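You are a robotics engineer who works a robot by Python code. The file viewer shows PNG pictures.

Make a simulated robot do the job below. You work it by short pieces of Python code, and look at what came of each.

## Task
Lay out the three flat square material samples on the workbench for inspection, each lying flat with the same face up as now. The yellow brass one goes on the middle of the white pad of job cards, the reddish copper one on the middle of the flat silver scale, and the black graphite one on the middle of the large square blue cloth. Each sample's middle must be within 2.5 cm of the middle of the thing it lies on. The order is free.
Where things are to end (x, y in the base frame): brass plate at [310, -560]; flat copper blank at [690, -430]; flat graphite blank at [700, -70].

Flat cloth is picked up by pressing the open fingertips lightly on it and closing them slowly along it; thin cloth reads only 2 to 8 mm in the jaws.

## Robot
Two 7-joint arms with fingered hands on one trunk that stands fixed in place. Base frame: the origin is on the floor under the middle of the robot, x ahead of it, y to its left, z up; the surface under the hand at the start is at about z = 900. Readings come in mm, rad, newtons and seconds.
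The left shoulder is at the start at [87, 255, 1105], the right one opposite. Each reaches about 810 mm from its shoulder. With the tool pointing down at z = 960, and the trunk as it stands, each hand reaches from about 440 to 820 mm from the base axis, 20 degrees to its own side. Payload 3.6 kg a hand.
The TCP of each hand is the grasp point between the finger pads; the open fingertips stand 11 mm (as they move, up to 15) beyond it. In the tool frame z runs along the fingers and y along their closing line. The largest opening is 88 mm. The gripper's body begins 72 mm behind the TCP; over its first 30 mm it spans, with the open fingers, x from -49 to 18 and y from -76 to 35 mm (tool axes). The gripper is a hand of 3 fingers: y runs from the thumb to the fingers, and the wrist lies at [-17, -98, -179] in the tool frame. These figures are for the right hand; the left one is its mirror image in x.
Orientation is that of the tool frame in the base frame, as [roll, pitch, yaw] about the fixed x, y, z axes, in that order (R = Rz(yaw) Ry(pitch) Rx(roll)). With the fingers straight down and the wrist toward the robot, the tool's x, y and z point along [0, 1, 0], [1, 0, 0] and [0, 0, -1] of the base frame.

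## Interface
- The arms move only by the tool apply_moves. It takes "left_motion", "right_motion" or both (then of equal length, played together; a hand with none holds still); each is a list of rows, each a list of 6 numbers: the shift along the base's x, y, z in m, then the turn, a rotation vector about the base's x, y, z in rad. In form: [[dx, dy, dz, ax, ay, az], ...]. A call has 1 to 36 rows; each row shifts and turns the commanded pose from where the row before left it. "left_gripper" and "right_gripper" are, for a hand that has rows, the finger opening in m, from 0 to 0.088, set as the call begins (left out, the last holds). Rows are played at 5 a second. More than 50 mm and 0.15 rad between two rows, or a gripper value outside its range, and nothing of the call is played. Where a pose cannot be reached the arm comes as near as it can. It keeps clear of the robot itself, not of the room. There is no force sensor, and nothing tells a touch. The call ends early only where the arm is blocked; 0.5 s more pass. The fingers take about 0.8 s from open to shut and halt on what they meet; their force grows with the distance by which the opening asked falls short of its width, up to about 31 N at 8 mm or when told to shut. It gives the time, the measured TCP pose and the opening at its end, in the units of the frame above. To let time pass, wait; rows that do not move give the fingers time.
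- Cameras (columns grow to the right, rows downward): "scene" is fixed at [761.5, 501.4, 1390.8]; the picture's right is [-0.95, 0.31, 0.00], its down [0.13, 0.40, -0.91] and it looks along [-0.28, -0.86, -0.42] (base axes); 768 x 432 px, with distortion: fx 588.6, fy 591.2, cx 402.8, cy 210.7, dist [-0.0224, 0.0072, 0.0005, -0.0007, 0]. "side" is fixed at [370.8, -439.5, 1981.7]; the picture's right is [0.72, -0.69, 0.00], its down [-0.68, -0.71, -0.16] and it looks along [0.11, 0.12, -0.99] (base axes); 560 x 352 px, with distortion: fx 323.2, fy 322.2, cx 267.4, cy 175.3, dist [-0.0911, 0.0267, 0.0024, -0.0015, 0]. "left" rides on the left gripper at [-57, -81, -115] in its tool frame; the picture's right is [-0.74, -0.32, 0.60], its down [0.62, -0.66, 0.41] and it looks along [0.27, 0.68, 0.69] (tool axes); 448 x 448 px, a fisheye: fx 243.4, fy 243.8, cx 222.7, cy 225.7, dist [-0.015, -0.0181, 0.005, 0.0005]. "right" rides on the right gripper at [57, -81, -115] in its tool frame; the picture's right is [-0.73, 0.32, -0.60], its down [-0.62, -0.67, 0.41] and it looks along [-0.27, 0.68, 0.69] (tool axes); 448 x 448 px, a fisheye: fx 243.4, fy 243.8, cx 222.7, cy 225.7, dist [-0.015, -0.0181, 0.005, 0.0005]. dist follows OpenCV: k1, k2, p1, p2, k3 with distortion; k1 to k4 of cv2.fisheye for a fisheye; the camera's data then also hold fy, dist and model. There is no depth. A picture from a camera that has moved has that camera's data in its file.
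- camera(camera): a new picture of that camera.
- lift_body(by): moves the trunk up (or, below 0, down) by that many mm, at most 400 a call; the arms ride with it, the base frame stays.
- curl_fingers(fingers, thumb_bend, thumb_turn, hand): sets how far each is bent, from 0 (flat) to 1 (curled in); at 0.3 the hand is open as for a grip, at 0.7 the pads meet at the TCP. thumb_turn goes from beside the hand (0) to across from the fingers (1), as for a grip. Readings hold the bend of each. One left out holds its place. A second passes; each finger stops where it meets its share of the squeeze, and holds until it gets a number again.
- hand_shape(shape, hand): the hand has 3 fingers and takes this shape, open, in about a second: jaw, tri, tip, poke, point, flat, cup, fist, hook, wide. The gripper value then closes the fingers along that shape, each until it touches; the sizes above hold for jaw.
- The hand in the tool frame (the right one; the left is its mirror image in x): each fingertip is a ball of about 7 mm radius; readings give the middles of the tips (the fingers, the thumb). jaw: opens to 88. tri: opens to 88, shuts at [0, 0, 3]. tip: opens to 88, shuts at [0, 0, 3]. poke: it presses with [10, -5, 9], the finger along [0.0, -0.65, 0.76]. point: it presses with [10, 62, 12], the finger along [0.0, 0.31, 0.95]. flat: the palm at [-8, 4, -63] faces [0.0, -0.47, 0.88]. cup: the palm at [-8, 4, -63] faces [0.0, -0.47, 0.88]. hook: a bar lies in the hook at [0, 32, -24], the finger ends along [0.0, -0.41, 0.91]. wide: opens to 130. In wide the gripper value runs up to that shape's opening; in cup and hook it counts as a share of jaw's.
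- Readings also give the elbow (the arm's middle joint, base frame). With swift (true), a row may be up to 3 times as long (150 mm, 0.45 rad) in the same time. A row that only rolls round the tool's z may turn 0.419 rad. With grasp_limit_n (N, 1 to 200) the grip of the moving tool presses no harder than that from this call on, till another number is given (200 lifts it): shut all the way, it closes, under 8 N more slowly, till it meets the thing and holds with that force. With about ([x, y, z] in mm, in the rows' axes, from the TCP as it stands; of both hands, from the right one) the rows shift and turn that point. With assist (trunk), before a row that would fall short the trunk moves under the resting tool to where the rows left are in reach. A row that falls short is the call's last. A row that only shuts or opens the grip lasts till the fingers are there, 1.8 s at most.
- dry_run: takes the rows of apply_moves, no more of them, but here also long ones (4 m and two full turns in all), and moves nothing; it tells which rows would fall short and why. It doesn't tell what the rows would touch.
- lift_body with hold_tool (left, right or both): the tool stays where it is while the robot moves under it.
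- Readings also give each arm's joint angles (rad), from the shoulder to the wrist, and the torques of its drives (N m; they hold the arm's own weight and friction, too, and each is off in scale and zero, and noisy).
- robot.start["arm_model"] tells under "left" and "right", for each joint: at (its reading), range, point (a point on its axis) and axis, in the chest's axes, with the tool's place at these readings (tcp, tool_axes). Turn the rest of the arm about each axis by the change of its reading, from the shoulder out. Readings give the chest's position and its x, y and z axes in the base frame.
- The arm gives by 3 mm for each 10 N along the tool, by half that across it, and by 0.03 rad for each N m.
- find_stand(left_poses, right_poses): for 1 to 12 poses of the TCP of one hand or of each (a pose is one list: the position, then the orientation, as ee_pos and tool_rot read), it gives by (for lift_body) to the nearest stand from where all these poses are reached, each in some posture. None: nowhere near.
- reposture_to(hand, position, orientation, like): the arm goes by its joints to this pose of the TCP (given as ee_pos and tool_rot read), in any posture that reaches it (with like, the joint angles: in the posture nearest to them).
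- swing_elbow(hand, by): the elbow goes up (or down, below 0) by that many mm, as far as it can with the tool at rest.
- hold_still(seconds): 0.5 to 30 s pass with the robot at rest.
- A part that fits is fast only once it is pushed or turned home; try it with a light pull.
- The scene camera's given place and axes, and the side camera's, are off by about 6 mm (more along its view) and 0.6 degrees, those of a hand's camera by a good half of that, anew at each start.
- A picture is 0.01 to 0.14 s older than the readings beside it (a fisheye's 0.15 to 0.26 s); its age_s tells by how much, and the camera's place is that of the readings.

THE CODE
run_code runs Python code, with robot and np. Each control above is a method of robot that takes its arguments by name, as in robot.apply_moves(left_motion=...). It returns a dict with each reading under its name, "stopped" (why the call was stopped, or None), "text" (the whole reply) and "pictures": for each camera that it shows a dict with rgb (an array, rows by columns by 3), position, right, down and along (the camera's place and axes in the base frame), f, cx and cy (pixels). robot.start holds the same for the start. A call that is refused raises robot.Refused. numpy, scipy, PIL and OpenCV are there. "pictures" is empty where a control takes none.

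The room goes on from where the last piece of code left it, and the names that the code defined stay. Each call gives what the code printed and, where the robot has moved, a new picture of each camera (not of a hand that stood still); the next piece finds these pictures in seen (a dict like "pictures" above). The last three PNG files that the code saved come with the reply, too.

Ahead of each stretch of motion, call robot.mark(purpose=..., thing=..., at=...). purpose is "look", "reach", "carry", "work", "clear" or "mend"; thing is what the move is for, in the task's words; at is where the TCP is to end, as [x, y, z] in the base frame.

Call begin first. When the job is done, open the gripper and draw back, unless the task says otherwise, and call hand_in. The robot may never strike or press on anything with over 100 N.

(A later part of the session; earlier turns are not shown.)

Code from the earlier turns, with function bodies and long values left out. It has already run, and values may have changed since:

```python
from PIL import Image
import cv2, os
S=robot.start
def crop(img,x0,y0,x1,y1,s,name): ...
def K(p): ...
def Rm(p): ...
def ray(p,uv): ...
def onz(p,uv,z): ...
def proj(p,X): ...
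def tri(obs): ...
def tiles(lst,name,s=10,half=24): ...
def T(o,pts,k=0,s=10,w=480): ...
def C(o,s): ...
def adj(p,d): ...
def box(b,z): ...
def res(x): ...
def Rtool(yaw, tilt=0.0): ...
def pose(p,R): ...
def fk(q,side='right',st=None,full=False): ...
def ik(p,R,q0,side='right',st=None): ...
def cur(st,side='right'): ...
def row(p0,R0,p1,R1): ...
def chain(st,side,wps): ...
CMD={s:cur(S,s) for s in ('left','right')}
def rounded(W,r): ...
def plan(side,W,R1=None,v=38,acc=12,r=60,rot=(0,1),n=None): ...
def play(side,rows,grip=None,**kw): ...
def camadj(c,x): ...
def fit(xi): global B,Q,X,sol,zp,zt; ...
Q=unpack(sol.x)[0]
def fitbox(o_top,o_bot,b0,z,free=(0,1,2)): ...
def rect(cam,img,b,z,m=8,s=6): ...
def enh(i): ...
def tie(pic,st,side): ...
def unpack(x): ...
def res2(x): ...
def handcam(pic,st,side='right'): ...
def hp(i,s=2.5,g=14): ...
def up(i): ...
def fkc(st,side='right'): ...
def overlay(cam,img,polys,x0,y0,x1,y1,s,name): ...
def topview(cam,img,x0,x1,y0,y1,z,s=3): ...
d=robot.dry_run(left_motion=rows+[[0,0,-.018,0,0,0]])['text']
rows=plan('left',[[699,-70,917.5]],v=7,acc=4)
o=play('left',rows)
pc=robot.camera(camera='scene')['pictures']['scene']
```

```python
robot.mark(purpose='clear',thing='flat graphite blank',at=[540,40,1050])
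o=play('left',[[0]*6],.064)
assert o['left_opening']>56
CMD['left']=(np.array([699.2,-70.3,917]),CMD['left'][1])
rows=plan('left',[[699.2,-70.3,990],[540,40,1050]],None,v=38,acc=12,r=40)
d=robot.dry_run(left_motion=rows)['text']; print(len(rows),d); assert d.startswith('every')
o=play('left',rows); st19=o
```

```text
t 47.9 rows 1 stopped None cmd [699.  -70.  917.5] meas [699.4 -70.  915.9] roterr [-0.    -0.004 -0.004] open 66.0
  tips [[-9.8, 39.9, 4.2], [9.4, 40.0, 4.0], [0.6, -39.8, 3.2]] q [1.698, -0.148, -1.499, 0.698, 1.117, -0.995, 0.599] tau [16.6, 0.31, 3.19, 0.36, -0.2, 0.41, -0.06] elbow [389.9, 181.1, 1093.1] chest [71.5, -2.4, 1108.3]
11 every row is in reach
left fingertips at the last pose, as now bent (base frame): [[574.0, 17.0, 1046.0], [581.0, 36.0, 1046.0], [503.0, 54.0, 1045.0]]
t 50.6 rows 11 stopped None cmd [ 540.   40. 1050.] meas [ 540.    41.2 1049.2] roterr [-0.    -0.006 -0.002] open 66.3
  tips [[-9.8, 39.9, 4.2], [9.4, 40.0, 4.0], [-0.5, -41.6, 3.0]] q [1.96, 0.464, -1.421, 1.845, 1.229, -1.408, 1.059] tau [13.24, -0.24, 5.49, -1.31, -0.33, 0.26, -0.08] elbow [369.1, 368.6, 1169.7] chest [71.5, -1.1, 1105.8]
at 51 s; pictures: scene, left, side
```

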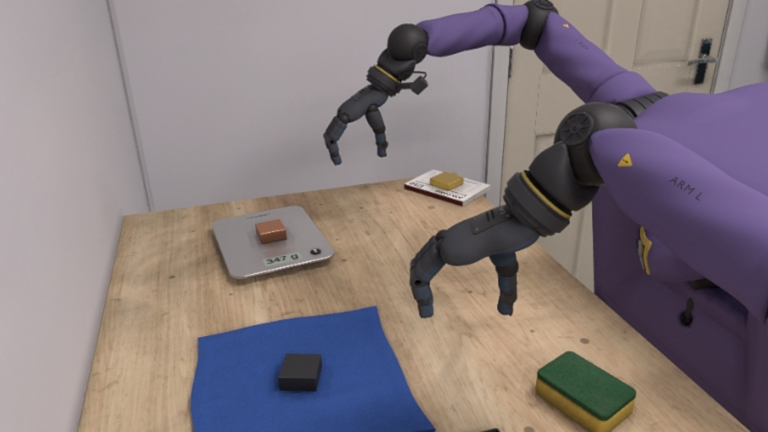

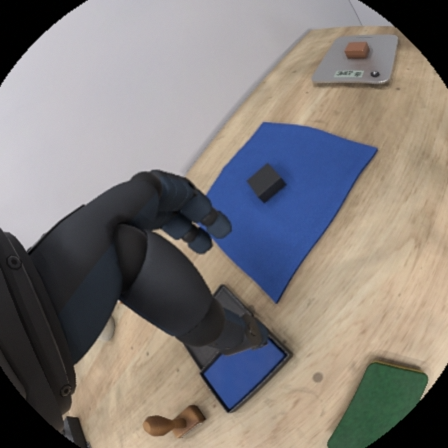

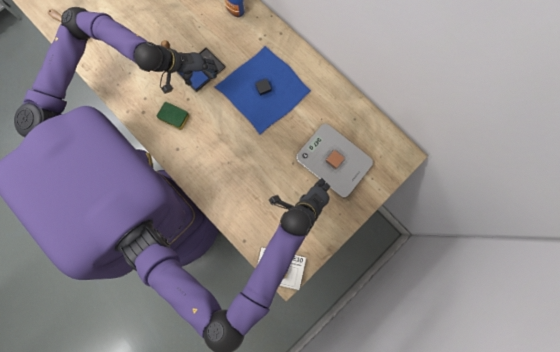

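```python
out=[]
for (cx,cy),z,cam,nm in [((310,-560),925.9,'scene','brass'),((690,-430),936.2,'scene','cu'),((700,-70),922.3,'scene','gr'),((690,-430),936.2,'side','cu'),((700,-70),922.3,'side','gr')]:
    im=topview(Q[cam],seen[cam]['rgb'],cx-50,cx+50,cy-50,cy+50,z,3).copy()
    cv2.circle(im,(150,150),75,(255,0,0),1); cv2.drawMarker(im,(150,150),(255,0,0),cv2.MARKER_CROSS,14); out.append(im)
Image.fromarray(np.hstack(out)).save('a.png')
Image.fromarray(np.clip(3*np.abs(seen['scene']['rgb'].astype(float)-S['pictures']['scene']['rgb']),0,255).astype(np.uint8)).save('b.png')
```

```text
at 51 s; pictures: a.png, b.png
```

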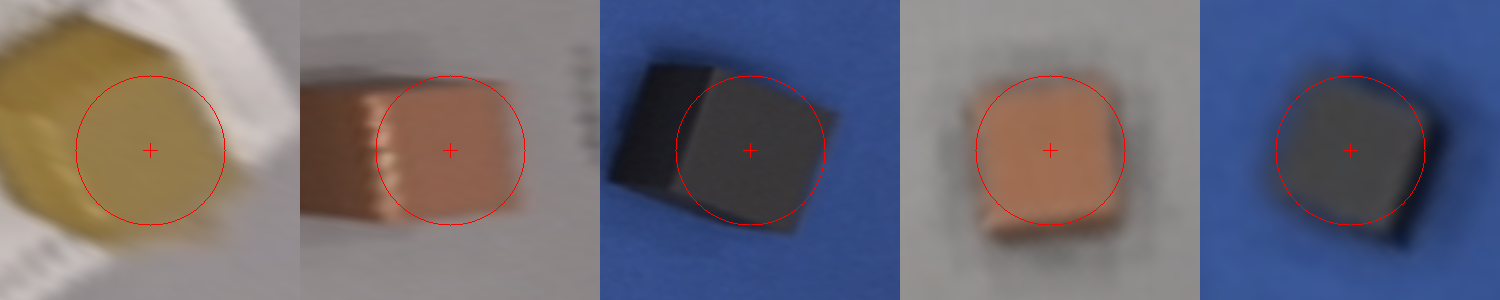

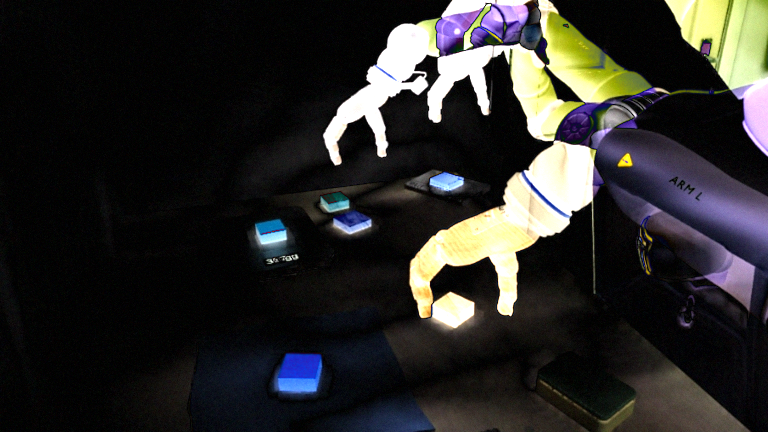

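Request:
hand_in()

```text
Handed in.
```

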